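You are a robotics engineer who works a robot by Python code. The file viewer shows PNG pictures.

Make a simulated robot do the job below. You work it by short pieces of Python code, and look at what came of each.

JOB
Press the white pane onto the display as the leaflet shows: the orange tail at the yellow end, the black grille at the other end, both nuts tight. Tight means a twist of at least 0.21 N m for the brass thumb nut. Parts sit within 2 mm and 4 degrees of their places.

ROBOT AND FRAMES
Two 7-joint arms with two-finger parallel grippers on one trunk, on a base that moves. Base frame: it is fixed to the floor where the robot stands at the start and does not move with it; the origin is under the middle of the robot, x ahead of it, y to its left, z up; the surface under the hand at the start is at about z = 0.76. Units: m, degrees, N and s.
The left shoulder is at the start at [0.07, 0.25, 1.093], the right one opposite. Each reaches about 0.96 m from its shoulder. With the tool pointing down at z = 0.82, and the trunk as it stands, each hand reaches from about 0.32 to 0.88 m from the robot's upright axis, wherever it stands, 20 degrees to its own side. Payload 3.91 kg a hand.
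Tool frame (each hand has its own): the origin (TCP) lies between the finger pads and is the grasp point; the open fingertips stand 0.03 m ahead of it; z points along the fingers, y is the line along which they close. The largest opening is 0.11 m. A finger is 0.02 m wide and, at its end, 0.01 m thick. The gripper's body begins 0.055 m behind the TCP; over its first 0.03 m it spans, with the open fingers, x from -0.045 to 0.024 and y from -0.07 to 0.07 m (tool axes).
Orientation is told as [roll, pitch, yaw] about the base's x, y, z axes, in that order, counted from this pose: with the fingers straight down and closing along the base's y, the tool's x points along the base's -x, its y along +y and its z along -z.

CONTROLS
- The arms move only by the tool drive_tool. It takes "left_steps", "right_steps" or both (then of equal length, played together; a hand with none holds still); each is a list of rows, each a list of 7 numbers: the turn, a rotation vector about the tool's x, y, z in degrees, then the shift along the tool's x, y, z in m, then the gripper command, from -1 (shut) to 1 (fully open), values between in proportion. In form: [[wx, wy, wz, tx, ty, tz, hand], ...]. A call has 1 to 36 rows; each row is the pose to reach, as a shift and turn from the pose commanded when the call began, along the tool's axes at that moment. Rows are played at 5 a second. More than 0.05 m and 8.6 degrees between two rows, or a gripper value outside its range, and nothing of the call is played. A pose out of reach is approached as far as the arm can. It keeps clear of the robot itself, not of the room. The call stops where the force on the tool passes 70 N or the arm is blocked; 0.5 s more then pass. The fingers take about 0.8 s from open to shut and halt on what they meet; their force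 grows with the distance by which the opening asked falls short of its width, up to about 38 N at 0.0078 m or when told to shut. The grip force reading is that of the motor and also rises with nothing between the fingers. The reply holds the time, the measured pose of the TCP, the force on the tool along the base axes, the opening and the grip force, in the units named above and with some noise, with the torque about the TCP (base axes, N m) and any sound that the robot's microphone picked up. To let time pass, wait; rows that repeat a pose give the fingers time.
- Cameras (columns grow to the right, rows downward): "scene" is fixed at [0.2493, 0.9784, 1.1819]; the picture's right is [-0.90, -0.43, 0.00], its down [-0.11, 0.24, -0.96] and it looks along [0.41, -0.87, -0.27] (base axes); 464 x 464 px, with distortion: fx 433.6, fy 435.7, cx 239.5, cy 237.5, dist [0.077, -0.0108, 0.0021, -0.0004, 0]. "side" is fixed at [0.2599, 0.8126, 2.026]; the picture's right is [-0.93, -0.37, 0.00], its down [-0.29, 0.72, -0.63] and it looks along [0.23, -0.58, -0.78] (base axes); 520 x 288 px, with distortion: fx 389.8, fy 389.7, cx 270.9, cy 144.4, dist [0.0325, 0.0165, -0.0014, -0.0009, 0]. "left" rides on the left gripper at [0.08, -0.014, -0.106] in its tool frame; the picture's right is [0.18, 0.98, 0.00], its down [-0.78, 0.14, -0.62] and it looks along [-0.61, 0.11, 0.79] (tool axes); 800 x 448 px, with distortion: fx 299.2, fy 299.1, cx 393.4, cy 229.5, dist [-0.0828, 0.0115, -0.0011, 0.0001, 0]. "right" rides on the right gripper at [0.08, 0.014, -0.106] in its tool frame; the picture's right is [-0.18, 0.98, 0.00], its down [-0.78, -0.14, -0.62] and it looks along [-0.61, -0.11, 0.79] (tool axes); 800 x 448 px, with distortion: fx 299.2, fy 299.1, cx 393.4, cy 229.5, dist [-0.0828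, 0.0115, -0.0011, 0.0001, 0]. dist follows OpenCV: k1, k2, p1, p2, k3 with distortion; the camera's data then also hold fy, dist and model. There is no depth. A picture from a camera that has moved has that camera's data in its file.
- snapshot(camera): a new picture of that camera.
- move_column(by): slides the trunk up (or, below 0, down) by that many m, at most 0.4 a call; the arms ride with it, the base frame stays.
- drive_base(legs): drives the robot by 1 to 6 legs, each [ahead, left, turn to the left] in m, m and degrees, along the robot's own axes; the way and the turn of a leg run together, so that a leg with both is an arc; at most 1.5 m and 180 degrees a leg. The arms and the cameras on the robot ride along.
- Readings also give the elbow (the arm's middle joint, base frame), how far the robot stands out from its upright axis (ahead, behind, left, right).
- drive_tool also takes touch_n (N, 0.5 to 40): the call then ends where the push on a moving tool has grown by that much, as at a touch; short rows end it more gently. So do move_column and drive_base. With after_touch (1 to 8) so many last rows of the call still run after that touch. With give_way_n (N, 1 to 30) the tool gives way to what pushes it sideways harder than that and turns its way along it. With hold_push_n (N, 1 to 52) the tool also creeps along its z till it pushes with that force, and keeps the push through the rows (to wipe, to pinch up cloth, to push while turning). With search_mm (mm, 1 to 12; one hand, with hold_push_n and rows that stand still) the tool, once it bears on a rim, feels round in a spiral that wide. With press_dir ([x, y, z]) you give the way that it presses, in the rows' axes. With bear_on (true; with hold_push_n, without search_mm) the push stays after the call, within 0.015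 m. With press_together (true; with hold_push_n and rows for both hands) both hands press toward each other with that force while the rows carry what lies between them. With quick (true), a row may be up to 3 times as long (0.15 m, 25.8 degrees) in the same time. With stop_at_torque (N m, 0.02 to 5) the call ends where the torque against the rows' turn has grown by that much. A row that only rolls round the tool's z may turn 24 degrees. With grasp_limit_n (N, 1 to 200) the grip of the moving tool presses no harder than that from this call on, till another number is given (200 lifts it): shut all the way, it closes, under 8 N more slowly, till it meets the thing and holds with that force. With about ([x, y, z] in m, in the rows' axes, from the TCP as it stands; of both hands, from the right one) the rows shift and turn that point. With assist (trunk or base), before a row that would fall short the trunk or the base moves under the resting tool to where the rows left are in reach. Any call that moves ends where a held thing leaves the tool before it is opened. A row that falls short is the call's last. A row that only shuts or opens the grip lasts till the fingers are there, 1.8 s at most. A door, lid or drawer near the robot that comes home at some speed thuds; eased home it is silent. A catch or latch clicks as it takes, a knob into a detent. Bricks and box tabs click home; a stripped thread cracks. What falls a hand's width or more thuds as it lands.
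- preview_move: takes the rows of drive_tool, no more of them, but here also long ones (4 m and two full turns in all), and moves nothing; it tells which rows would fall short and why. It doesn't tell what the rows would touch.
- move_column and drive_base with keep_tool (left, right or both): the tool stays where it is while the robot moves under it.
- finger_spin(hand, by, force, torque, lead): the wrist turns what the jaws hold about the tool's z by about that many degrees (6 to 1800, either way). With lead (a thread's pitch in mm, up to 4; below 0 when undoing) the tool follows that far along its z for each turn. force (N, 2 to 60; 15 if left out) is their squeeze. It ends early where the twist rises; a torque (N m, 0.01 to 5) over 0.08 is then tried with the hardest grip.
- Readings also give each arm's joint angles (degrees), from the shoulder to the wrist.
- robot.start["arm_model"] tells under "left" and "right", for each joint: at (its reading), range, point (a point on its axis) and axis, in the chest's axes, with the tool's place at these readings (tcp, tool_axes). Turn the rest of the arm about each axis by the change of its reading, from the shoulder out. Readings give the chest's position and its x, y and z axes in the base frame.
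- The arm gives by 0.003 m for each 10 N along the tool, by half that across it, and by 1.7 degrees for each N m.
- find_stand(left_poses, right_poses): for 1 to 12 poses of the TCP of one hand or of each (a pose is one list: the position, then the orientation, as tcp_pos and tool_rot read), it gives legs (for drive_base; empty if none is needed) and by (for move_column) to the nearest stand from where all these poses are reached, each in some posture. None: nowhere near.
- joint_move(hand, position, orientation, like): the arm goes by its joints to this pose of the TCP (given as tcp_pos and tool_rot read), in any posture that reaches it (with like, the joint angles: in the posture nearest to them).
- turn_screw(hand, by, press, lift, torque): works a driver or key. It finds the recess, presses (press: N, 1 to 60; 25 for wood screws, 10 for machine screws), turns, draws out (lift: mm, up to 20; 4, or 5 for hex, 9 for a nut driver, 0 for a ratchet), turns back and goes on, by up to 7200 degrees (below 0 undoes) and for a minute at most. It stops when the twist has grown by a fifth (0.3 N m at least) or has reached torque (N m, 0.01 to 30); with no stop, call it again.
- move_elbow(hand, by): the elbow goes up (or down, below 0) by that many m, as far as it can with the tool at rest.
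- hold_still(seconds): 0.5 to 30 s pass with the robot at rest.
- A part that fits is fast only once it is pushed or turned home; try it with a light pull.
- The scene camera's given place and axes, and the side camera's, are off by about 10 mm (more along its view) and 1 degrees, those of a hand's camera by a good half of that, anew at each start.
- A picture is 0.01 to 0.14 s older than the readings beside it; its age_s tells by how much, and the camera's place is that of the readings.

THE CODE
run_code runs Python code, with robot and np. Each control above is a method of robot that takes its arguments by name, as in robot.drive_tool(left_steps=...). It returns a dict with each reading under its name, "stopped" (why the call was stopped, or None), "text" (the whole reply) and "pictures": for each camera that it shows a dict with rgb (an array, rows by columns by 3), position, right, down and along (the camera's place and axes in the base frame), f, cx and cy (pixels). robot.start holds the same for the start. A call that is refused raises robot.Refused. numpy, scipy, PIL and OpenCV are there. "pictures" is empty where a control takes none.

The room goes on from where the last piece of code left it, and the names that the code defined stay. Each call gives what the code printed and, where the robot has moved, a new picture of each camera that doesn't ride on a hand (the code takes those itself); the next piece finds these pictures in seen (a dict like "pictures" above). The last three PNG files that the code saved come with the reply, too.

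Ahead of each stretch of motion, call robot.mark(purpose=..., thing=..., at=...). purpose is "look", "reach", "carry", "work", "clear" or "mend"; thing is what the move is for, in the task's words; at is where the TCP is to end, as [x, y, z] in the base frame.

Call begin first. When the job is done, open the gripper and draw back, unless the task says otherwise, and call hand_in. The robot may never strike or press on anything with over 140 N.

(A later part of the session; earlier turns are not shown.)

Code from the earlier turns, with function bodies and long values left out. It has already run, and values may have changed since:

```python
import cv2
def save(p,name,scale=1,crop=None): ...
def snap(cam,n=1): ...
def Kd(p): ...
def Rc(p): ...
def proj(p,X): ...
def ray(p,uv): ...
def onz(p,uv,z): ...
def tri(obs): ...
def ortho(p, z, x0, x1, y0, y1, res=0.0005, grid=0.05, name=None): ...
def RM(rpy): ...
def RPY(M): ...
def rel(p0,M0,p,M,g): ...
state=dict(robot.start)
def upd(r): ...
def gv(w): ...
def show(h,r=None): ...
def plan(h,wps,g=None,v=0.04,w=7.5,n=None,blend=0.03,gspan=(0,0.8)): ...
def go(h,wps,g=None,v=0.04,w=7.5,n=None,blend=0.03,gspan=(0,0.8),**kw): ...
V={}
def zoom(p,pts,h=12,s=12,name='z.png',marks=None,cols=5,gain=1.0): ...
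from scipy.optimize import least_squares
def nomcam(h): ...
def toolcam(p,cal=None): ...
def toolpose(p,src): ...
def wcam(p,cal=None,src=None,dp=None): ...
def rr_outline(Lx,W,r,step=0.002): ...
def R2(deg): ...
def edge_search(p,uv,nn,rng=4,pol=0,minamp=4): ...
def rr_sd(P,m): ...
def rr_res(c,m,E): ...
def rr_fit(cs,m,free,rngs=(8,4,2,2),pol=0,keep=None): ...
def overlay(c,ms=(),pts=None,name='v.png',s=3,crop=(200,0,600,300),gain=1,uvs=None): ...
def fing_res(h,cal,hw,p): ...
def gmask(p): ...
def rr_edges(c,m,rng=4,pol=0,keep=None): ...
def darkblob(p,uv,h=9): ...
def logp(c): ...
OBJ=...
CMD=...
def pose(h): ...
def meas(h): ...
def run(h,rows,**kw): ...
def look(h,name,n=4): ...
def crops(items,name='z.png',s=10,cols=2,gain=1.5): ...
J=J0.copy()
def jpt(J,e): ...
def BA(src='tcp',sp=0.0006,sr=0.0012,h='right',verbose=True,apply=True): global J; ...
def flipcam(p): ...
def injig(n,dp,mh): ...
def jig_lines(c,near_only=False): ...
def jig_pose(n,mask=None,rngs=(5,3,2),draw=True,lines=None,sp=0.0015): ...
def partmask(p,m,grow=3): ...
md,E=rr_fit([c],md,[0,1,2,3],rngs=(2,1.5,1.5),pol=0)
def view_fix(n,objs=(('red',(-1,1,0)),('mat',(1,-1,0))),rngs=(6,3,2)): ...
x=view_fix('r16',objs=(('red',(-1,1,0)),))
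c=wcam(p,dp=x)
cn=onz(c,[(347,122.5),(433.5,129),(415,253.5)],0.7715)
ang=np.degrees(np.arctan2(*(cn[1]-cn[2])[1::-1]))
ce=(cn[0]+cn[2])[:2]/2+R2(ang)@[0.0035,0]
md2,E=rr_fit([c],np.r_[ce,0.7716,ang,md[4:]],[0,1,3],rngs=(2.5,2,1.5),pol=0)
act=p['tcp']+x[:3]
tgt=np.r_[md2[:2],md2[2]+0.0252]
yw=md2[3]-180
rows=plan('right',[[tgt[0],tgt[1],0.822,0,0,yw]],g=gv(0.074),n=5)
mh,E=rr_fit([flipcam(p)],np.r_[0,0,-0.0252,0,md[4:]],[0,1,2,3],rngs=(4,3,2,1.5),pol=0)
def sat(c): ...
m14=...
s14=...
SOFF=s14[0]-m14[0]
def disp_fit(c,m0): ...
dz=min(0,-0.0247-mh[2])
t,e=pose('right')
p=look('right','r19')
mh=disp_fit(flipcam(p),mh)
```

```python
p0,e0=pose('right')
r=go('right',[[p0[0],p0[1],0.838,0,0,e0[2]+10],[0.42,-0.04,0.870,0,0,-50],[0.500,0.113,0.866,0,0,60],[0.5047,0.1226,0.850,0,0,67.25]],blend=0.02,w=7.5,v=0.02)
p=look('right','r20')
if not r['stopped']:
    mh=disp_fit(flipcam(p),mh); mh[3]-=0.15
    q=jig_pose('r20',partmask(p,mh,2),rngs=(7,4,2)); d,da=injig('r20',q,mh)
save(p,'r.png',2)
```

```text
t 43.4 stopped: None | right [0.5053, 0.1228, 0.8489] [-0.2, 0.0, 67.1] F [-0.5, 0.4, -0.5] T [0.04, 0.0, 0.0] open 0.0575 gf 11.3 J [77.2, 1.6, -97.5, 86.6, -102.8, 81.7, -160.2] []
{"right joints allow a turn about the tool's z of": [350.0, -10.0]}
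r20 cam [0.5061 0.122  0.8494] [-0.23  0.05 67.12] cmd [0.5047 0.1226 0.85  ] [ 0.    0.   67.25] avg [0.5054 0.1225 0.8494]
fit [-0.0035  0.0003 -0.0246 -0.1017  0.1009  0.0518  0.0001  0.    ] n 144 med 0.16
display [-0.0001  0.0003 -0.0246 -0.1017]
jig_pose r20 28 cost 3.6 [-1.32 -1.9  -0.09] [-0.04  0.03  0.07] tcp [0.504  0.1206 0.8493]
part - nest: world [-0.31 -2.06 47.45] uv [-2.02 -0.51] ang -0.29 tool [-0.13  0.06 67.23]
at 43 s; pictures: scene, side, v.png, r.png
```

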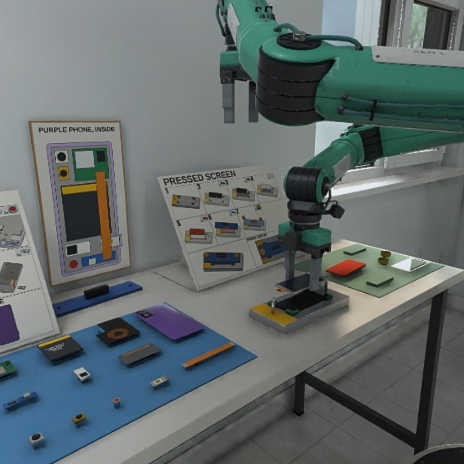

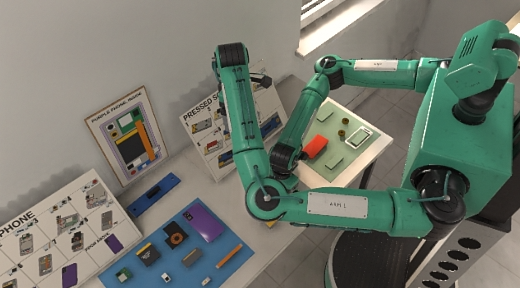

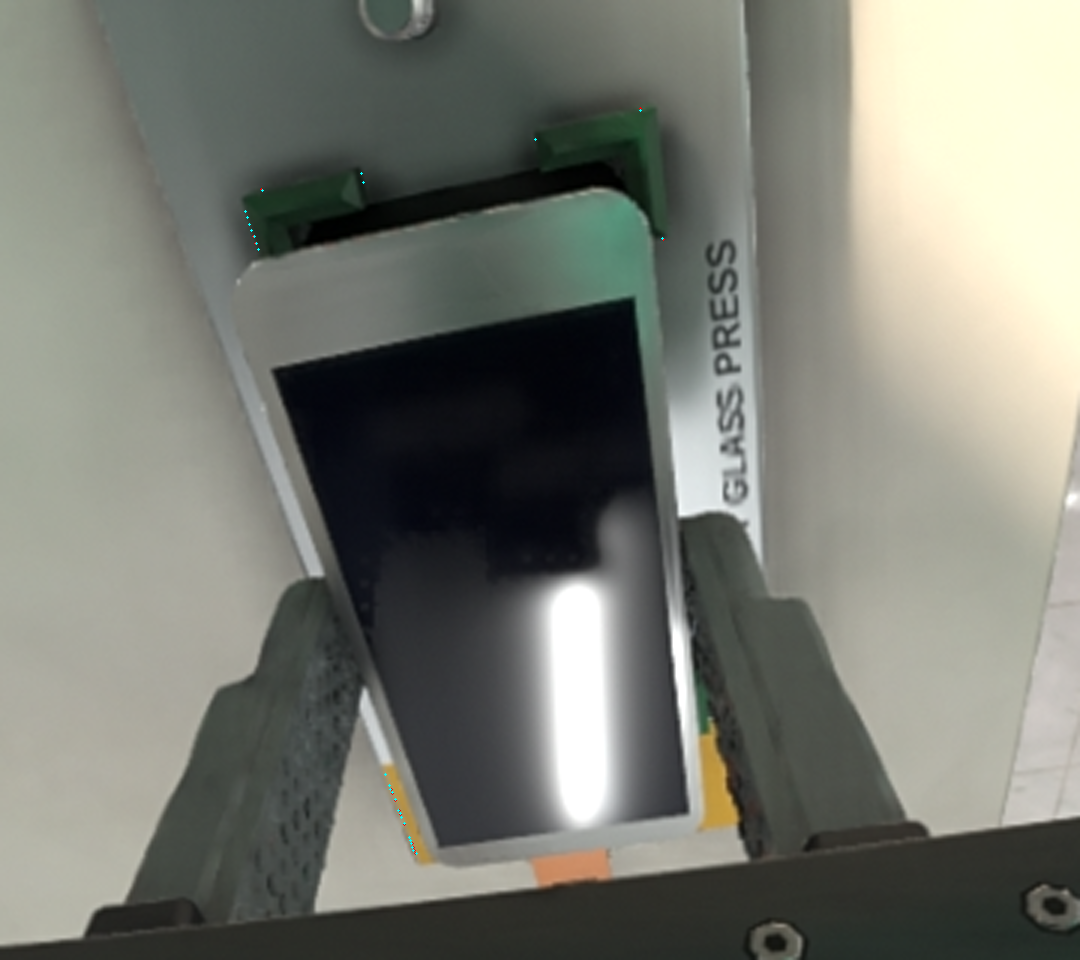

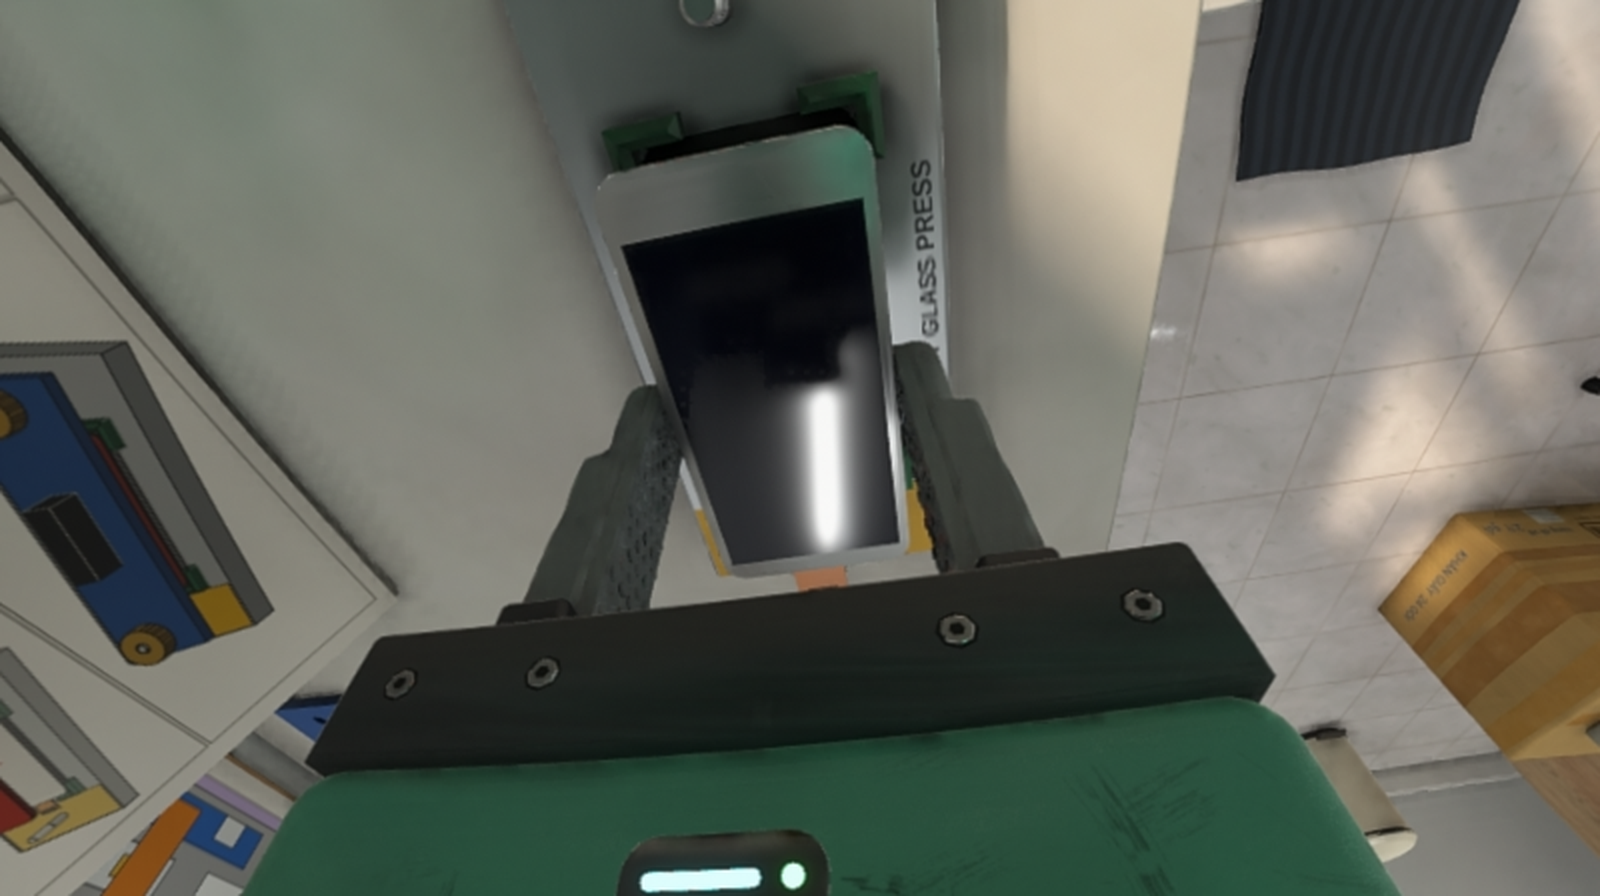

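```python
t,e=pose('right')
r=go('right',[[t[0]+0.0003,t[1]+0.0017,0.835,0,0,67.33],[t[0]+0.0003,t[1]+0.0017,0.8175,0,0,67.33]],v=0.015,blend=0.01)
p=look('right','r21',8)
mh=disp_fit(flipcam(p),mh); mh[3]=0; mh[1]=0.0002
V['r21l']=logp(p); V['r21l']['rgb']*=2
q=jig_pose('r21l',partmask(p,mh,2),rngs=(5,3,2),draw=False); d,da=injig('r21',q,mh)
ex2=['-a-t,-b-t,h','-a-t,-b-t,0','-a-t,lv-b,0','-a,lv-b,0','-a,lv-b,h','-a-t,b+t,h','-a-t,b-lv,0','-a,b-lv,h','lu-a,b+t,h','lu-a,-b-t,h','a+t,b+t,h','a+t,-b-t,h','a-lu,-b-t,h','a-lu,-b-t,0','uy,-wy,0','uy,wy,0','-us,0,hs','-us,0,0']
c=wcam(p,dp=q); overlay(c,pts=[jpt(J,e) for e in ex2],crop=(220,0,560,320),s=4,gain=1.3)
print([(e,u.round(1).tolist()) for e,u in zip(ex2,proj(c,[jpt(J,e) for e in ex2]))])
crops([(p,(260,55,340,130)),(p,(390,25,470,100)),(p,(325,235,405,310)),(p,(410,225,490,300))],gain=2)
```

```text
t 44.8 stopped: None | right [0.5047, 0.1257, 0.8158] [-0.2, 0.0, 67.1] F [0.7, -0.4, -0.3] T [-0.01, 0.0, 0.0] open 0.0575 gf 11.4 J [74.8, 0.8, -99.6, 84.1, -104.8, 79.1, -161.1] []
{"right joints allow a turn about the tool's z of": [360.0, -10.0]}
r21 cam [0.5057 0.1253 0.8159] [-0.14 -0.03 67.1 ] cmd [0.505  0.1243 0.8175] [ 0.    0.   67.33] avg [0.5051 0.1251 0.8164]
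fit [-0.0035  0.0003 -0.0246 -0.1019  0.1009  0.0518  0.0001  0.    ] n 145 med 0.16
display [-0.0001  0.0003 -0.0246 -0.1019]
jig_pose r21l 64 cost 10.6 [-0.04 -1.16 -0.91] [-0.03 -0.02  0.01] tcp [0.5051 0.1239 0.8155]
part - nest: world [ 0.66  1.35 13.64] uv [ 1.5  -0.08] ang -0.08 tool [-0.14  0.01 67.18]
[('-a-t,-b-t,h', [275.0, 70.6]), ('-a-t,-b-t,0', [280.1, 67.8]), ('-a-t,lv-b,0', [323.9, 57.2]), ('-a,lv-b,0', [328.2, 72.3]), ('-a,lv-b,h', [325.3, 75.2]), ('-a-t,b+t,h', [446.9, 32.7]), ('-a-t,b-lv,0', [395.9, 41.3]), ('-a,b-lv,h', [398.7, 59.5]), ('lu-a,b+t,h', [451.3, 86.2]), ('lu-a,-b-t,h', [292.5, 117.8]), ('a+t,b+t,h', [463.9, 274.0]), ('a+t,-b-t,h', [357.7, 287.3]), ('a-lu,-b-t,h', [349.5, 266.5]), ('a-lu,-b-t,0', [350.7, 259.2]), ('uy,-wy,0', [339.0, 283.8]), ('uy,wy,0', [484.2, 265.2]), ('-us,0,hs', [327.9, -17.8]), ('-us,0,0', [345.8, -11.2])]
at 45 s; pictures: scene, side, v.png, z.png
```

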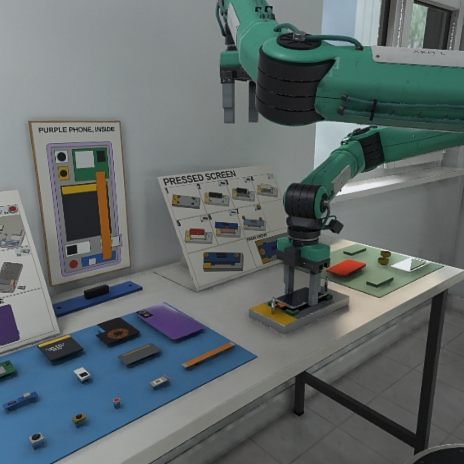

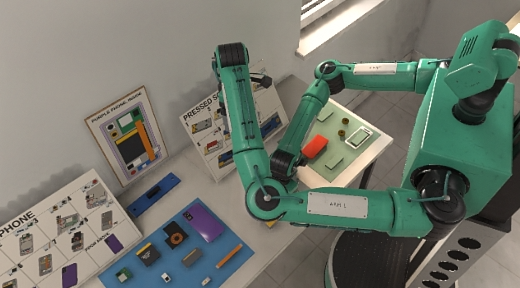

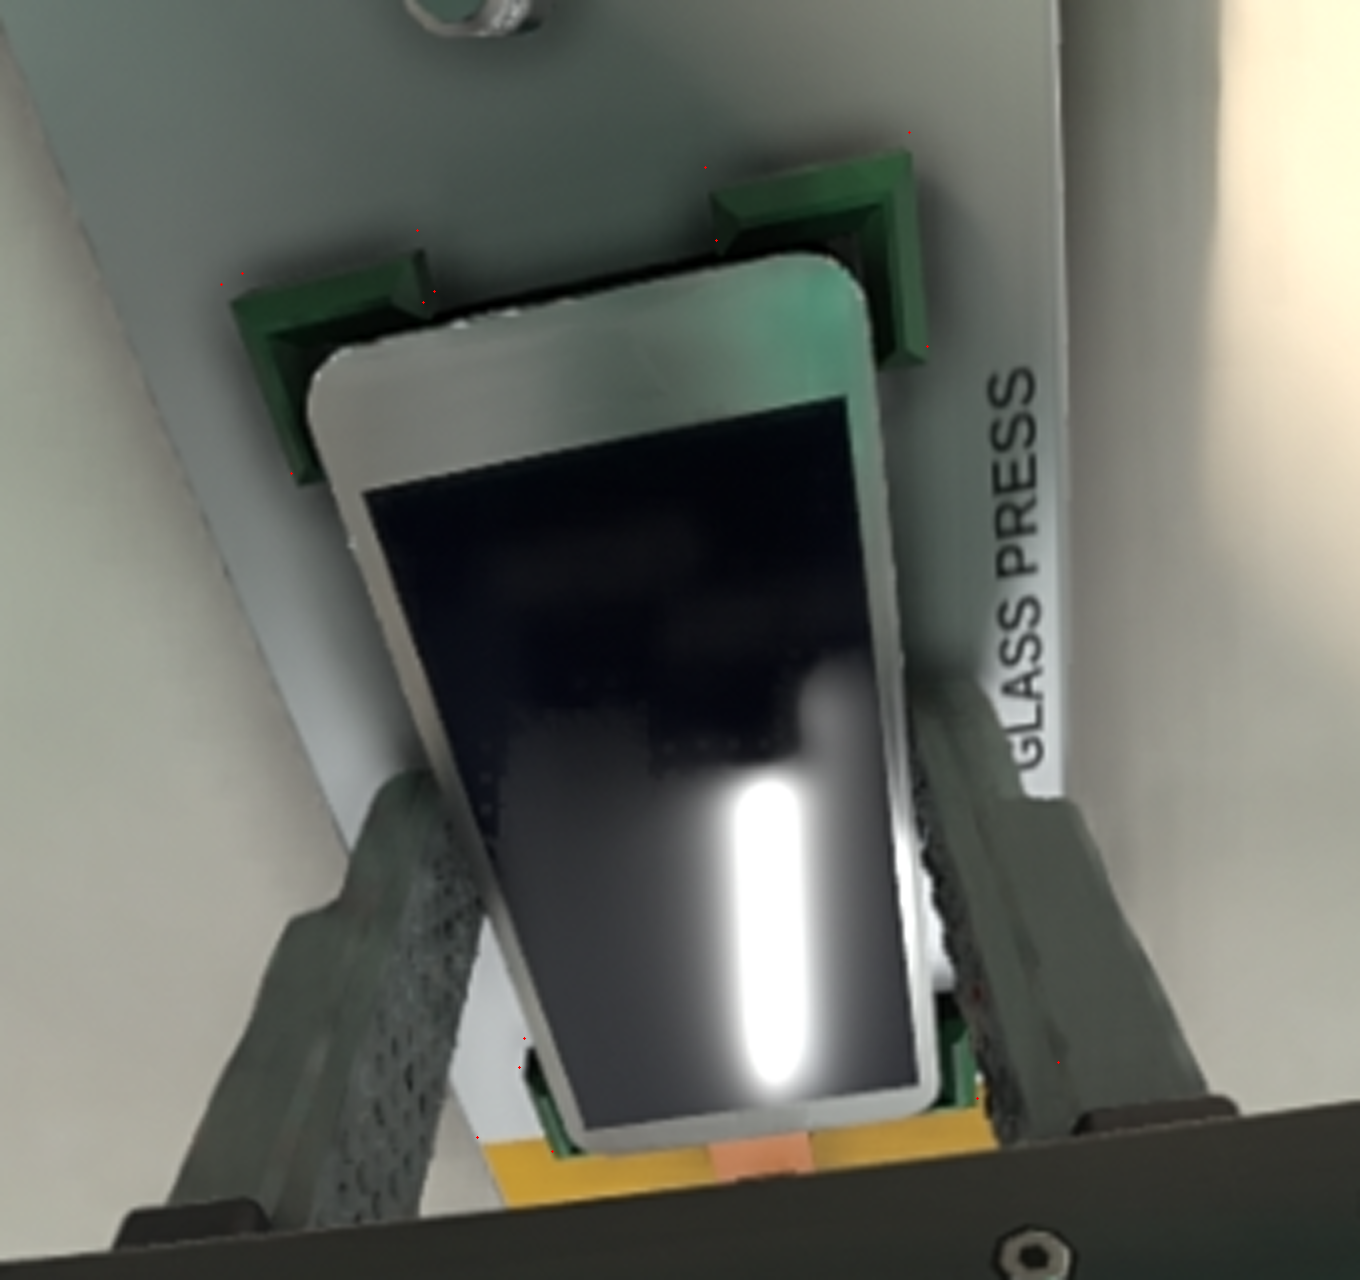

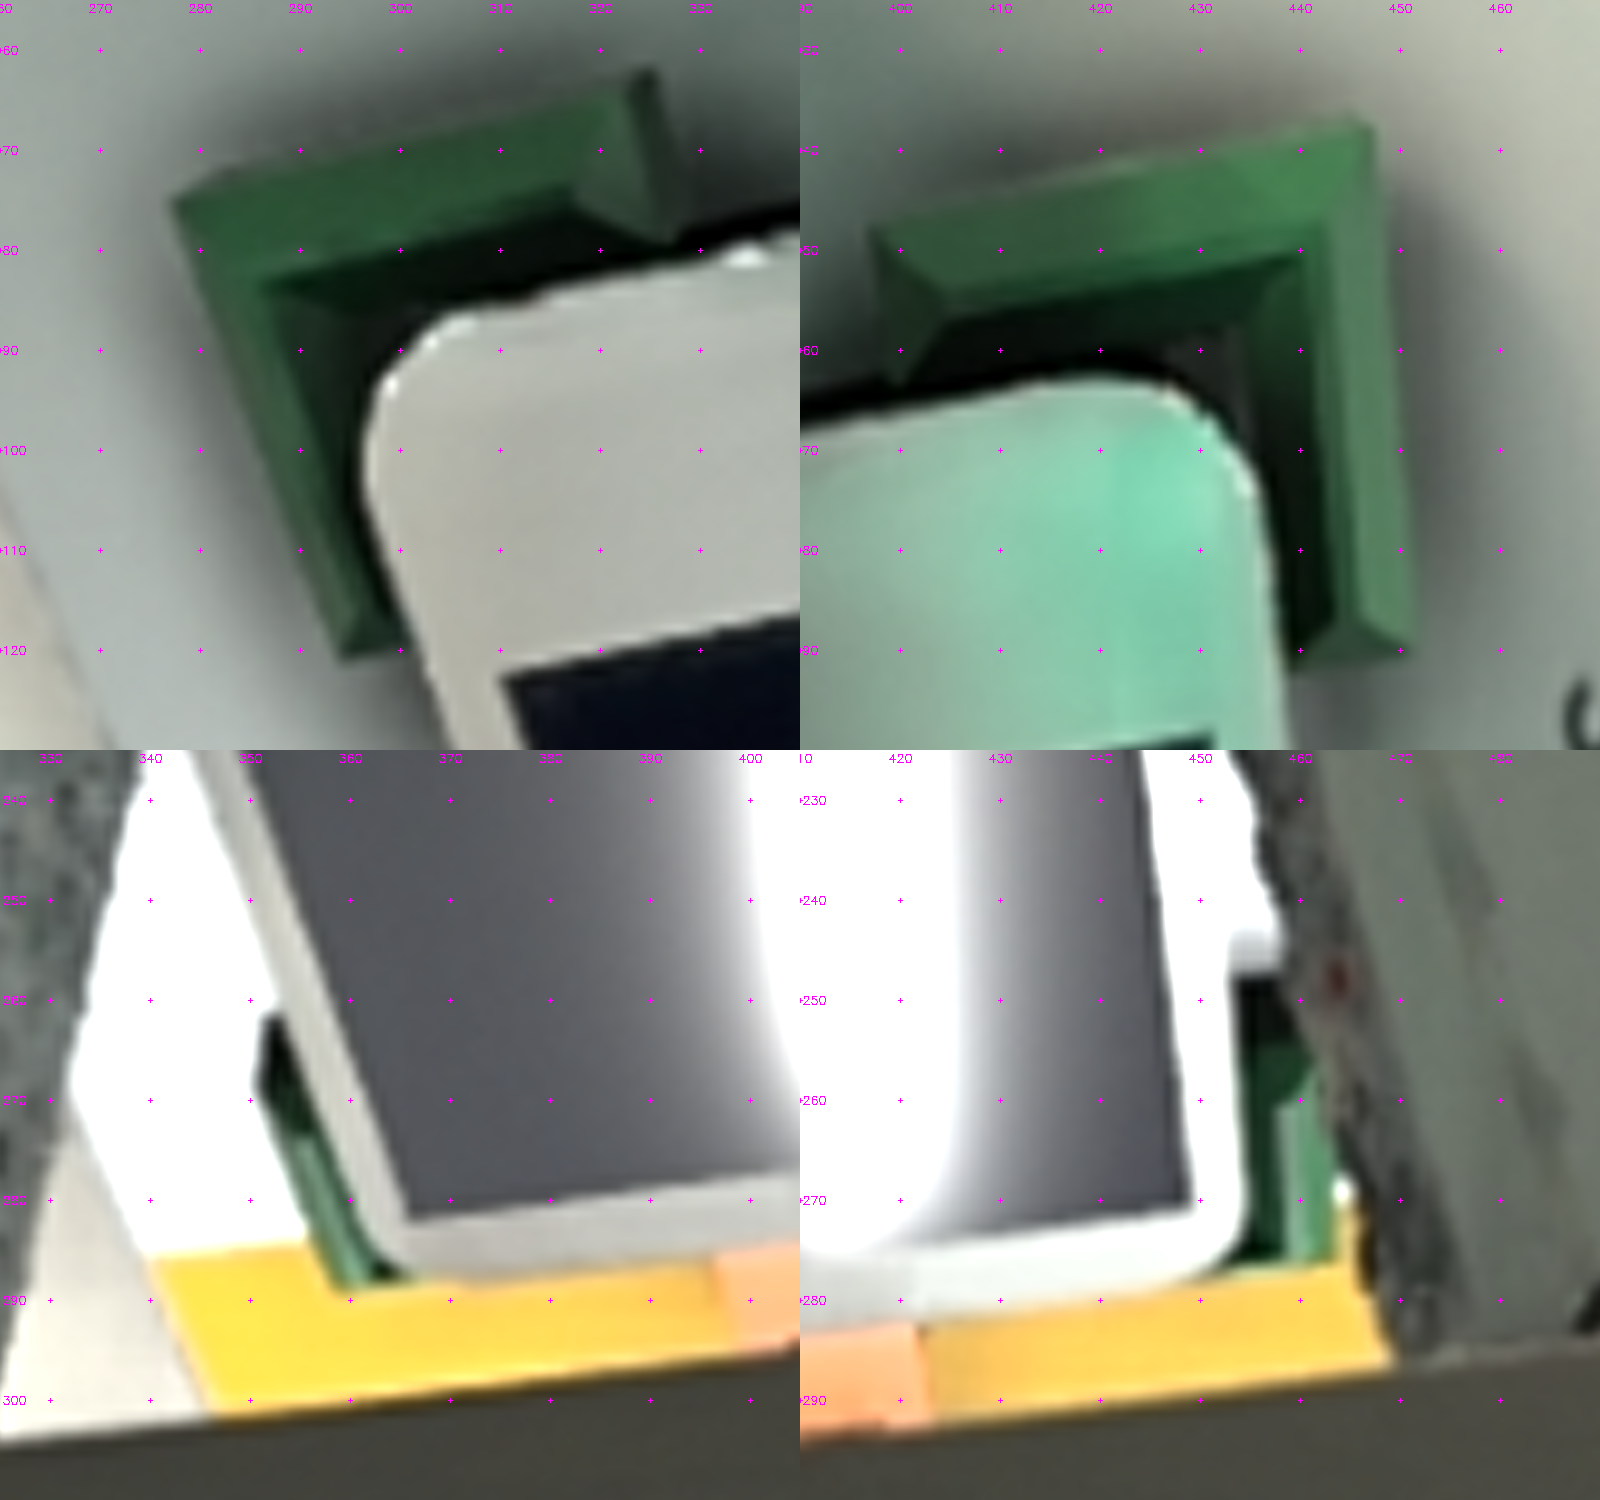

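```python
def jig_pts(n,ob,sp=0.003):
    p=V[n]; X=[jpt(J,o[0]) for o in ob]; uv=np.array([o[1:] for o in ob])
    s=least_squares(lambda x:np.r_[((proj(wcam(p,dp=x),X)-uv)/0.4).ravel(),x[:3]/sp,x[3:]/0.003],np.zeros(6),x_scale=1e-3)
    print(n,'cost',round(s.cost,1),(s.x[:3]*1000).round(2),np.degrees(s.x[3:]).round(2),(p['tcp']+s.x[:3]).round(4)); print((s.fun[:-6]*0.4).round(1)); return s.x
ob21=[('-a-t,-b-t,h',276.7,75.0),('-a-t,lv-b,0',325.4,61.7),('-a,lv-b,h',327,79.7),('-a-t,b+t,h',447.4,37.9),('-a-t,b+t,0',444.8,36.1),('-a-t,b-lv,h',396.4,47.8),('-a,b-lv,h',399.4,64),('lu-a,b+t,h',451.6,90.4),('lu-a,-b-t,h',294,121.4),('a+t,b+t,h',463.7,276),('a+t,-b-t,h',358.5,289.4),('a-lu,-b-t,h',350.1,268.5),('a-lu,-b-t,0',351.1,261.2),('uy,-wy,0',339.8,285.8)]
q=jig_pts('r21',ob21); d,da=injig('r21',q,mh)
mo,E=rr_fit([flipcam(p)],mh,[0,1,2,3],rngs=(1.5,1.5),pol=0)
```

```text
r21 cost 3.1 [-0.68 -2.75 -0.87] [-0.11  0.09  0.02] [0.5045 0.1223 0.8155]
[ 0.  -0.  -0.1 -0.1 -0.4 -0.1 -0.1 -0.2  0.1  0.3  0.3 -0.   0.   0.2 -0.   0.1 -0.   0.1  0.3 -0.1 -0.2 -0.2  0.1  0.   0.3  0.  -0.1 -0.2]
part - nest: world [-0.03 -0.27 13.68] uv [-0.26 -0.08] ang -0.07 tool [-0.08  0.12 67.2 ]
fit [ 0.      0.0001 -0.024  -0.0154  0.1218  0.0579  0.0073  0.0025] n 100 med 0.11
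at 45 s; pictures: none, as the robot has not moved
```

```python
t,e=pose('right')
r=go('right',[[t[0]+0.00005,t[1]+0.0002,t[2]-0.0062,0,0,e[2]+0.03]],v=0.002,touch_n=3)
p=look('right','r22',8)
mh=disp_fit(flipcam(p),mh); mh[3]=0; mh[1]=0.0002
def track(n0,q0,ob,n1,q1,h=7):
    c0=wcam(V[n0],dp=q0); c1=wcam(V[n1],dp=q1); X=[jpt(J,o[0]) for o in ob]
    a=np.array([o[1:] for o in ob],np.float32); b=(a+proj(c1,X)-proj(c0,X)).astype(np.float32)
    g=lambda p:np.clip((np.log(p['rgb']@[.5,.1,.4]+10)-2.3)*78,0,255).astype(np.uint8)
    b2,st,err=cv2.calcOpticalFlowPyrLK(g(V[n0]),g(V[n1]),a,b.copy(),winSize=(2*h+1,2*h+1),maxLevel=0,flags=cv2.OPTFLOW_USE_INITIAL_FLOW)
    return [(o[0],float(u[0]),float(u[1])) for o,u,s in zip(ob,b2,st) if s]
sel=[ob21[i] for i in(0,1,3,5,7,8,10,11,13)]
ob22=track('r21',q,sel,'r22',q,5); q2=jig_pts('r22',ob22); d,da=injig('r22',q2,mh)
overlay(wcam(p,dp=q2),pts=[jpt(J,e) for e in ex2],crop=(220,0,560,320),s=4,gain=1.4);
```

```text
t 46.6 stopped: stopped in row 6 (right hand): the force on the tool changed by as much as was asked; the commanded pose now lies on the row's line, as far along as the tool got | right [0.5047, 0.1239, 0.8131] [-0.3, 0.0, 67.1] F [0.4, -0.3, 0.7] T [0.0, 0.0, 0.01] open 0.0575 gf 11.4 J [74.6, 0.7, -99.8, 84.0, -105.0, 78.9, -161.0] []
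CMD reset [0.5051 0.1238 0.8127]
{"right joints allow a turn about the tool's z of": [360.0, -10.0], 'stopped in row 6 (right hand)': "the force on the tool changed by as much as was asked; the commanded pose now lies on the row's line, as far along as the tool got"}
r22 cam [0.5055 0.1238 0.8123] [-0.21  0.1  67.07] cmd [0.5051 0.1238 0.8127] [ 0.    0.   67.36] avg [0.5051 0.1238 0.8127]
fit [-0.0035  0.0003 -0.0246 -0.1024  0.1009  0.0518  0.0001  0.    ] n 145 med 0.17
display [-0.0001  0.0003 -0.0246 -0.1024]
r22 cost 12.4 [-1.43 -1.68  0.58] [ 0.01 -0.02 -0.05] [0.5037 0.1222 0.8133]
[ 0.2 -0.1  0.2 -0.2 -0.1 -0.2  0.2 -0.2 -0.3 -0.1  0.2  0.6 -0.5 -0.4 -0.2  1.4  0.2 -0.8]
part - nest: world [-0.73 -0.41 11.42] uv [-0.67  0.51] ang -0.14 tool [-0.18  0.02 67.13]
at 47 s; pictures: scene, side, v.png
```

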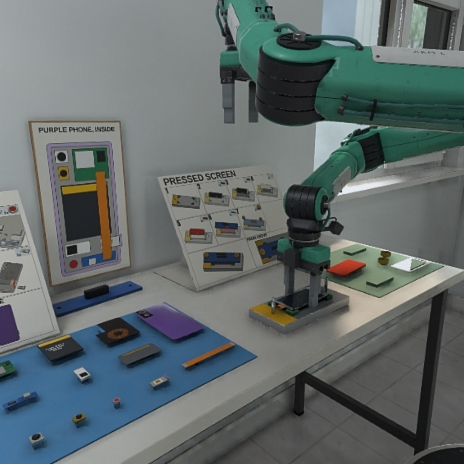

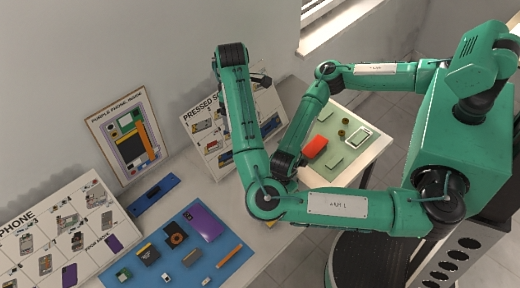

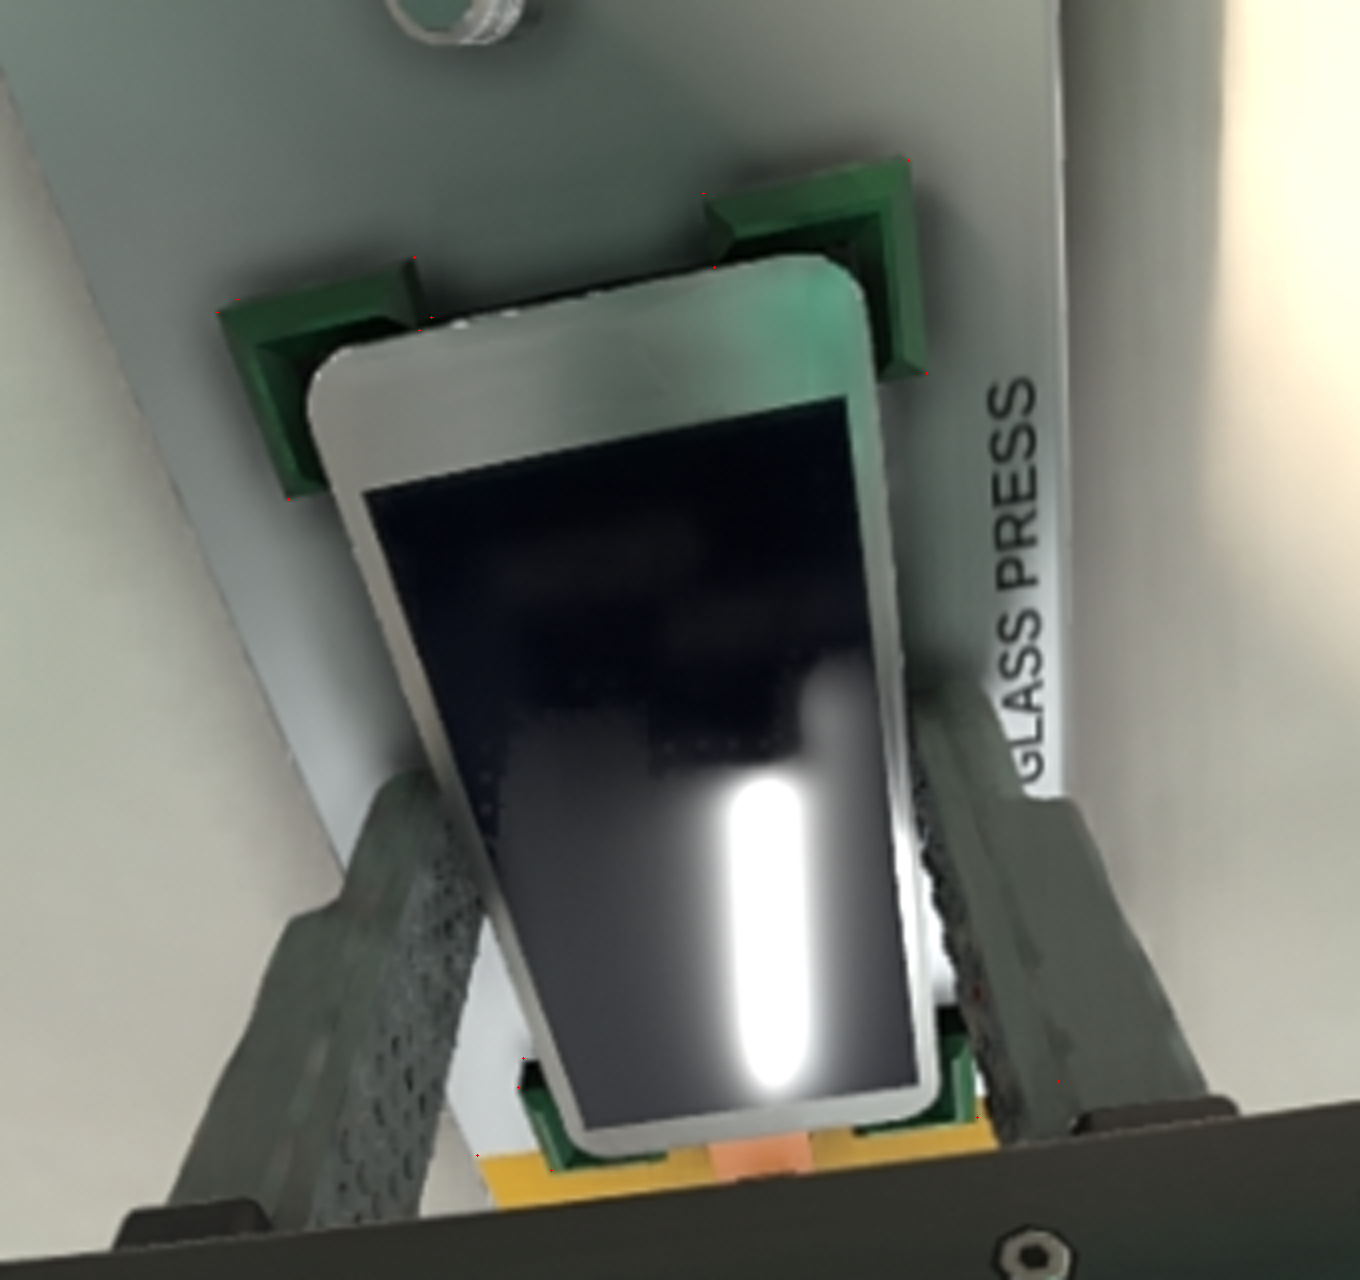

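```python
t,e=pose('right')
r=go('right',[[t[0]-d[0],t[1]-d[1],t[2]+0.0003,0,0,e[2]+0.1]],n=2)
p=look('right','r23',8)
ob23=track('r21',q,sel,'r23',q,5); q3=jig_pts('r23',ob23); d,da=injig('r23',q3,mh)
overlay(wcam(p,dp=q3),pts=[jpt(J,e) for e in ex2],crop=(220,0,560,320),s=4,gain=1.4);
```

```text
t 47.5 stopped: None | right [0.506, 0.1247, 0.8135] [0.0, -0.1, 67.5] F [-0.6, -0.4, -0.7] T [-0.04, -0.05, -0.01] open 0.0575 gf 11.3 J [74.5, 0.9, -99.6, 83.8, -104.8, 78.7, -161.8] []
{"right joints allow a turn about the tool's z of": [360.0, -10.0]}
r23 cam [0.5066 0.1248 0.8122] [ 0.19 -0.11 67.47] cmd [0.5059 0.1243 0.813 ] [ 0.    0.   67.46] avg [0.5061 0.1246 0.8129]
r23 cost 3.7 [-0.92 -2.44  0.25] [ 0.07 -0.02  0.07] [0.5052 0.1221 0.8132]
[ 0.3  0.  -0.  -0.1 -0.  -0.3 -0.2 -0.1 -0.1  0.2  0.   0.1 -0.3 -0.1  0.2  0.6  0.  -0.3]
part - nest: world [ 0.72 -0.35 11.3 ] uv [-0.04 -0.79] ang 0.28 tool [ 0.07 -0.14 67.55]
at 47 s; pictures: scene, side, v.png
```

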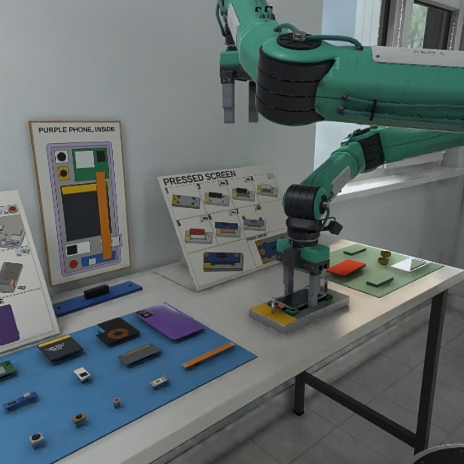

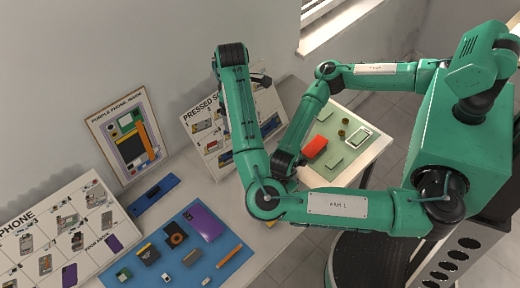

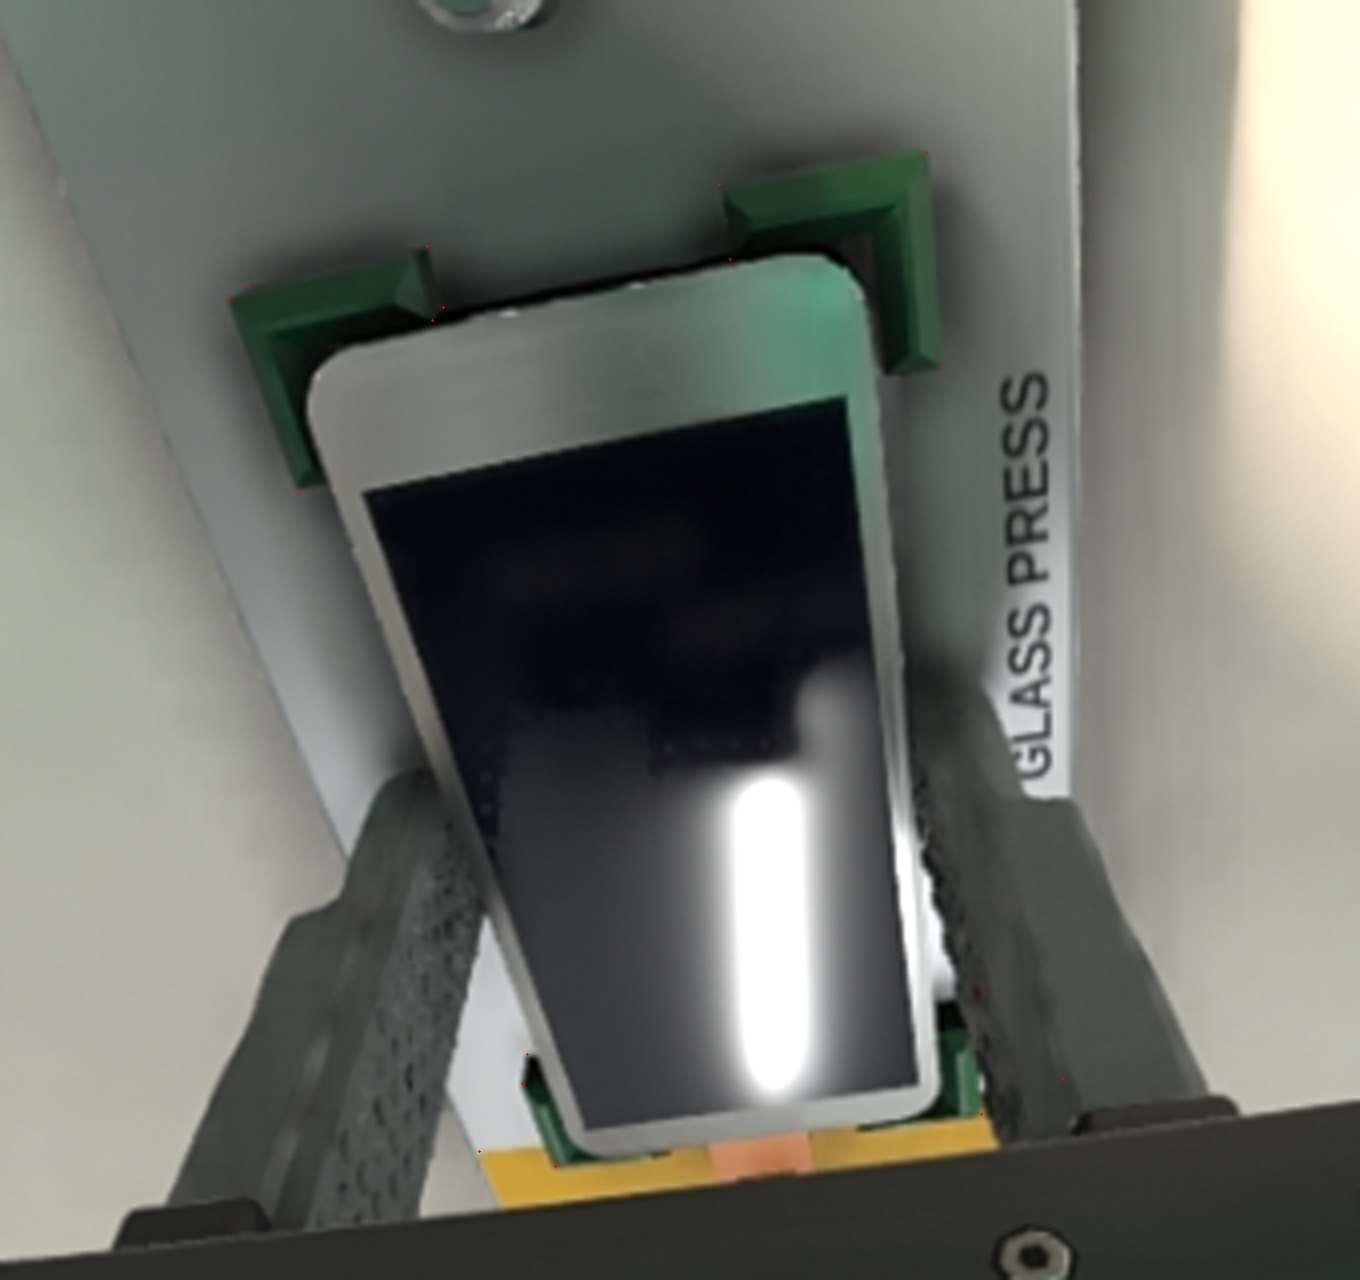

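```python
t,e=pose('right')
r=go('right',[[t[0]-0.00035,t[1]+0.00015,t[2],0,0,e[2]-0.05]],n=2)
p=look('right','r24',8)
ob24=track('r21',q,sel,'r24',q,5); q4=jig_pts('r24',ob24); d,da=injig('r24',q4,mh)
if np.abs(d[:2]@R2(J[3])).max()<0.00065:
    robot.mark(purpose='clear',thing='display',at=[0.505,0.123,0.87])
    r=run('right',[[0,0,0,0,0,0,gv(0.070)]])
    p=look('right','r25',8); m5=disp_fit(flipcam(p),np.r_[0,0,-0.029,0])
    ob25=track('r21',q,sel,'r25',q,5); q5=jig_pts('r25',ob25); d,da=injig('r25',q5,m5)
save(p,'r.png',4,(220,0,560,320))
```

```text
t 48.3 stopped: None | right [0.5042, 0.124, 0.8134] [0.0, -0.2, 67.6] F [-0.4, 0.1, -0.3] T [0.03, -0.03, 0.03] open 0.0575 gf 11.2 J [74.5, 0.9, -99.6, 84.0, -104.8, 78.7, -161.7] []
{"right joints allow a turn about the tool's z of": [360.0, -10.0]}
r24 cam [0.505  0.1253 0.8112] [ 0.15 -0.16 67.59] cmd [0.5055 0.1244 0.813 ] [ 0.    0.   67.41] avg [0.5049 0.1246 0.8125]
r24 cost 14.4 [-0.82 -2.37  0.97] [ 0.04 -0.03  0.02] [0.5041 0.1222 0.8135]
[ 0.4 -0.1  0.1 -0.1  0.2 -0.  -0.1 -0.2 -0.4 -0.2 -0.   0.4 -0.5 -0.5 -0.   1.6  0.4 -0.8]
part - nest: world [-0.39 -0.28 11.65] uv [-0.41  0.26] ang 0.28 tool [ 0.04 -0.16 67.55]
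t 48.8 stopped: None | right [0.5043, 0.1244, 0.8134] [0.1, -0.1, 67.6] F [-0.2, 0.4, -0.1] T [0.0, -0.03, 0.04] open 0.0704 gf 0.2 J [74.5, 0.8, -99.6, 83.9, -104.7, 78.7, -161.8] []
{'left_mean force': [0.28, 0.18, -0.1], 'right_mean force': [0.06, -0.12, -0.14], "right joints allow a turn about the tool's z of": [360.0, -10.0]}
r25 cam [0.505  0.1257 0.8112] [ 0.19 -0.09 67.58] cmd [0.5055 0.1244 0.813 ] [ 0.    0.   67.41] avg [0.5049 0.1248 0.8125]
fit [-0.0037  0.0009 -0.0304 -0.7588  0.1009  0.0518  0.0001  0.    ] n 158 med 0.14
display [-0.0002  0.0008 -0.0304 -0.7588]
r25 cost 33.7 [-0.84 -2.04  1.39] [-0.07  0.12  0.03] [0.5041 0.1228 0.8139]
[ 0.4 -0.5 -0.2 -0.4 -0.7 -0.4 -0.7 -0.7  1.   0.5  0.9  1.6 -0.7 -0.7 -0.4  1.3  0.2 -0.8]
part - nest: world [0.12 0.15 6.28] uv [ 0.19 -0.05] ang -0.47 tool [ 0.18  0.05 67.56]
at 49 s; pictures: scene, side, r.png
```

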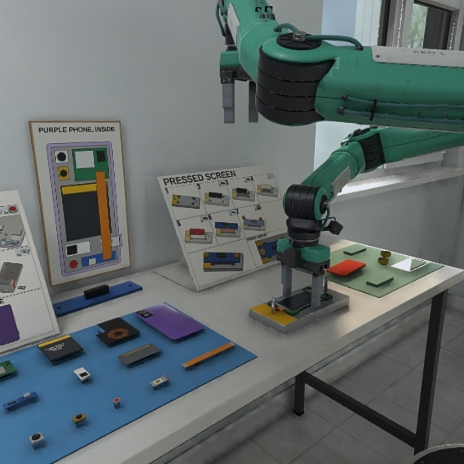

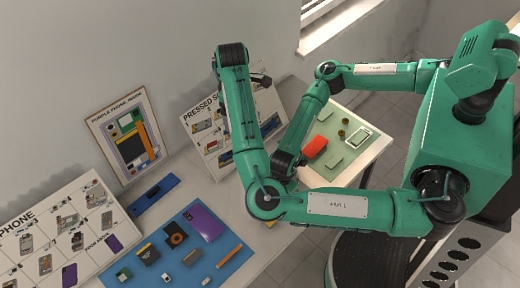

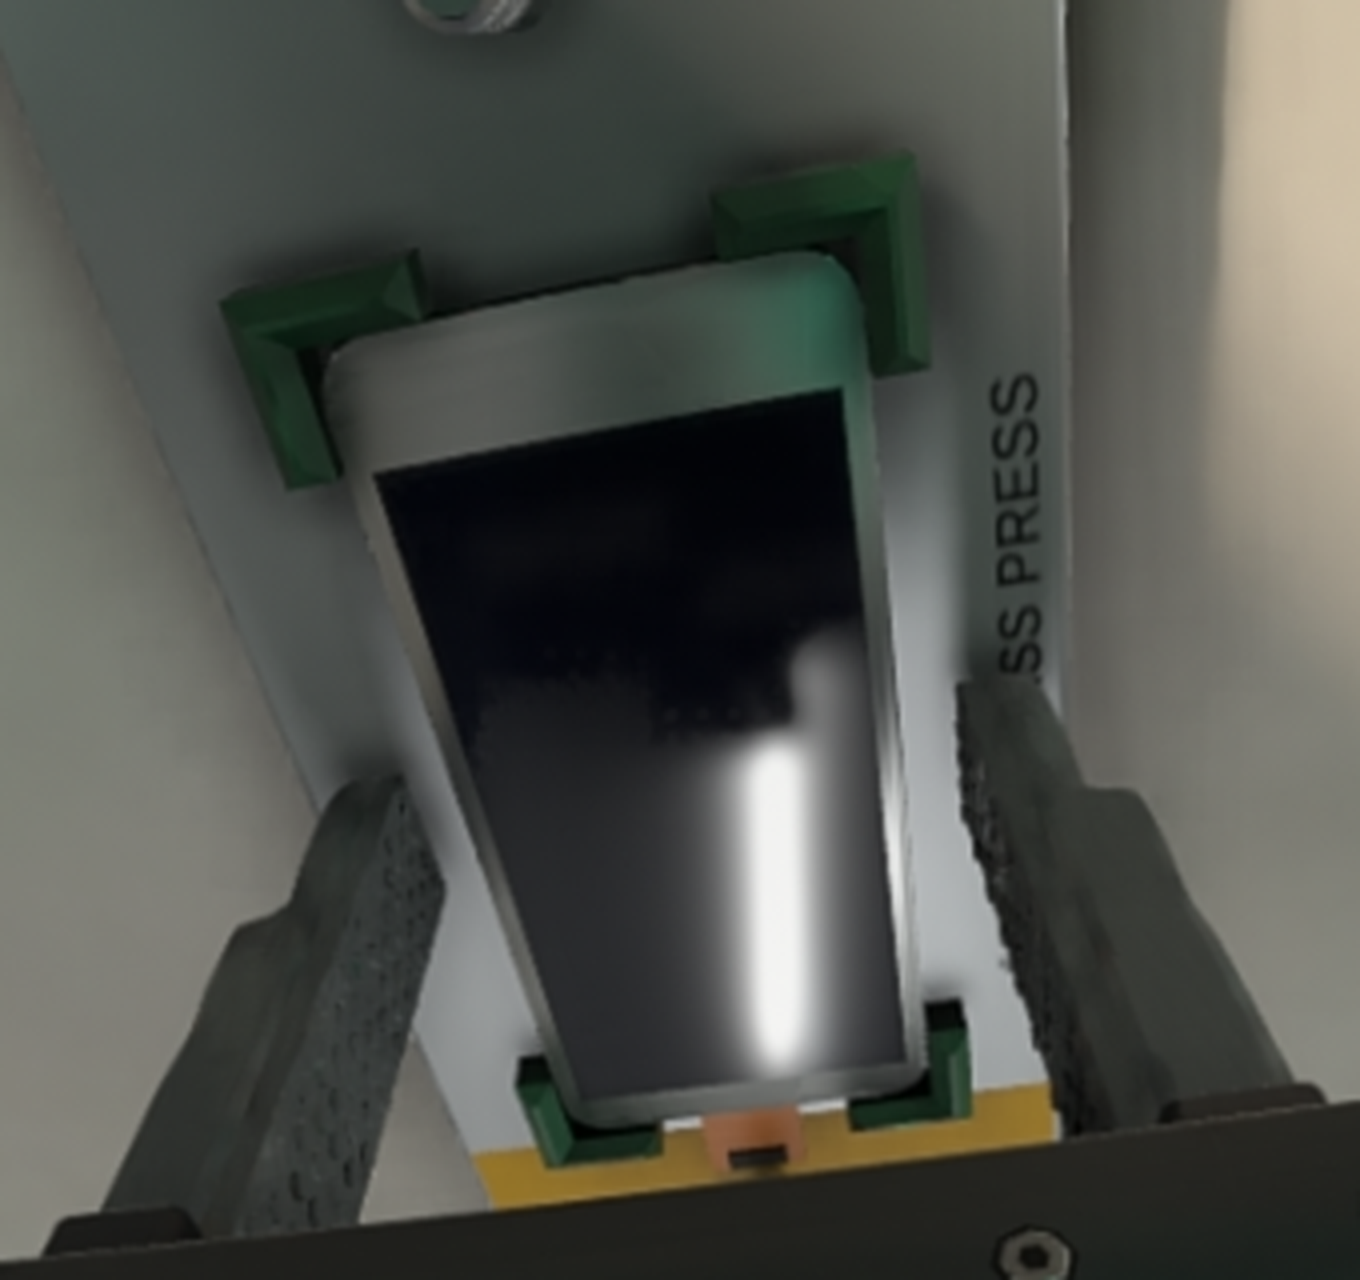

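```python
mp=OBJ['pane']['m'].copy(); print(mp)
robot.mark(purpose='reach',thing='white pane',at=[0.3105,-0.272,0.796])
t,e=pose('right')
rows=plan('right',[[t[0],t[1],0.868,0,0,e[2]],[0.43,-0.03,0.872,0,0,-10],[0.316,-0.258,0.846,0,0,-107],[0.3112,-0.2712,0.828,0,0,-113.1]],g=gv(0.073),blend=0.02,w=8.2)
pv=robot.preview_move(right_steps=rows); print(len(rows),pv['text'])
if 'every row' in pv['text']:
    r=run('right',rows)
    p=look('right','r26'); c=wcam(p)
    mp2,E=rr_fit([c],np.r_[mp[:4],0.1218,0.0579,0.0073,0.0012],[0,1,2,3],rngs=(7,4,2),pol=(-1,0,-1))
    overlay(c,[mp2],uvs=E[0][0],crop=(220,0,700,320),s=3,gain=1.0)
```

```text
[ 0.31020469 -0.27194196  0.77024091 66.88996898  0.12194022  0.05790422  0.00731453  0.001     ]
26 right hand would fall short: row 26 (row 26: joint 3, 7 at its end (1 is at the shoulder); short by 0.005 m and 162.0 degrees; another posture of the arm reaches the last pose; with assist the robot looks for a place from which the rows are in reach)
at 49 s; pictures: scene, side
```

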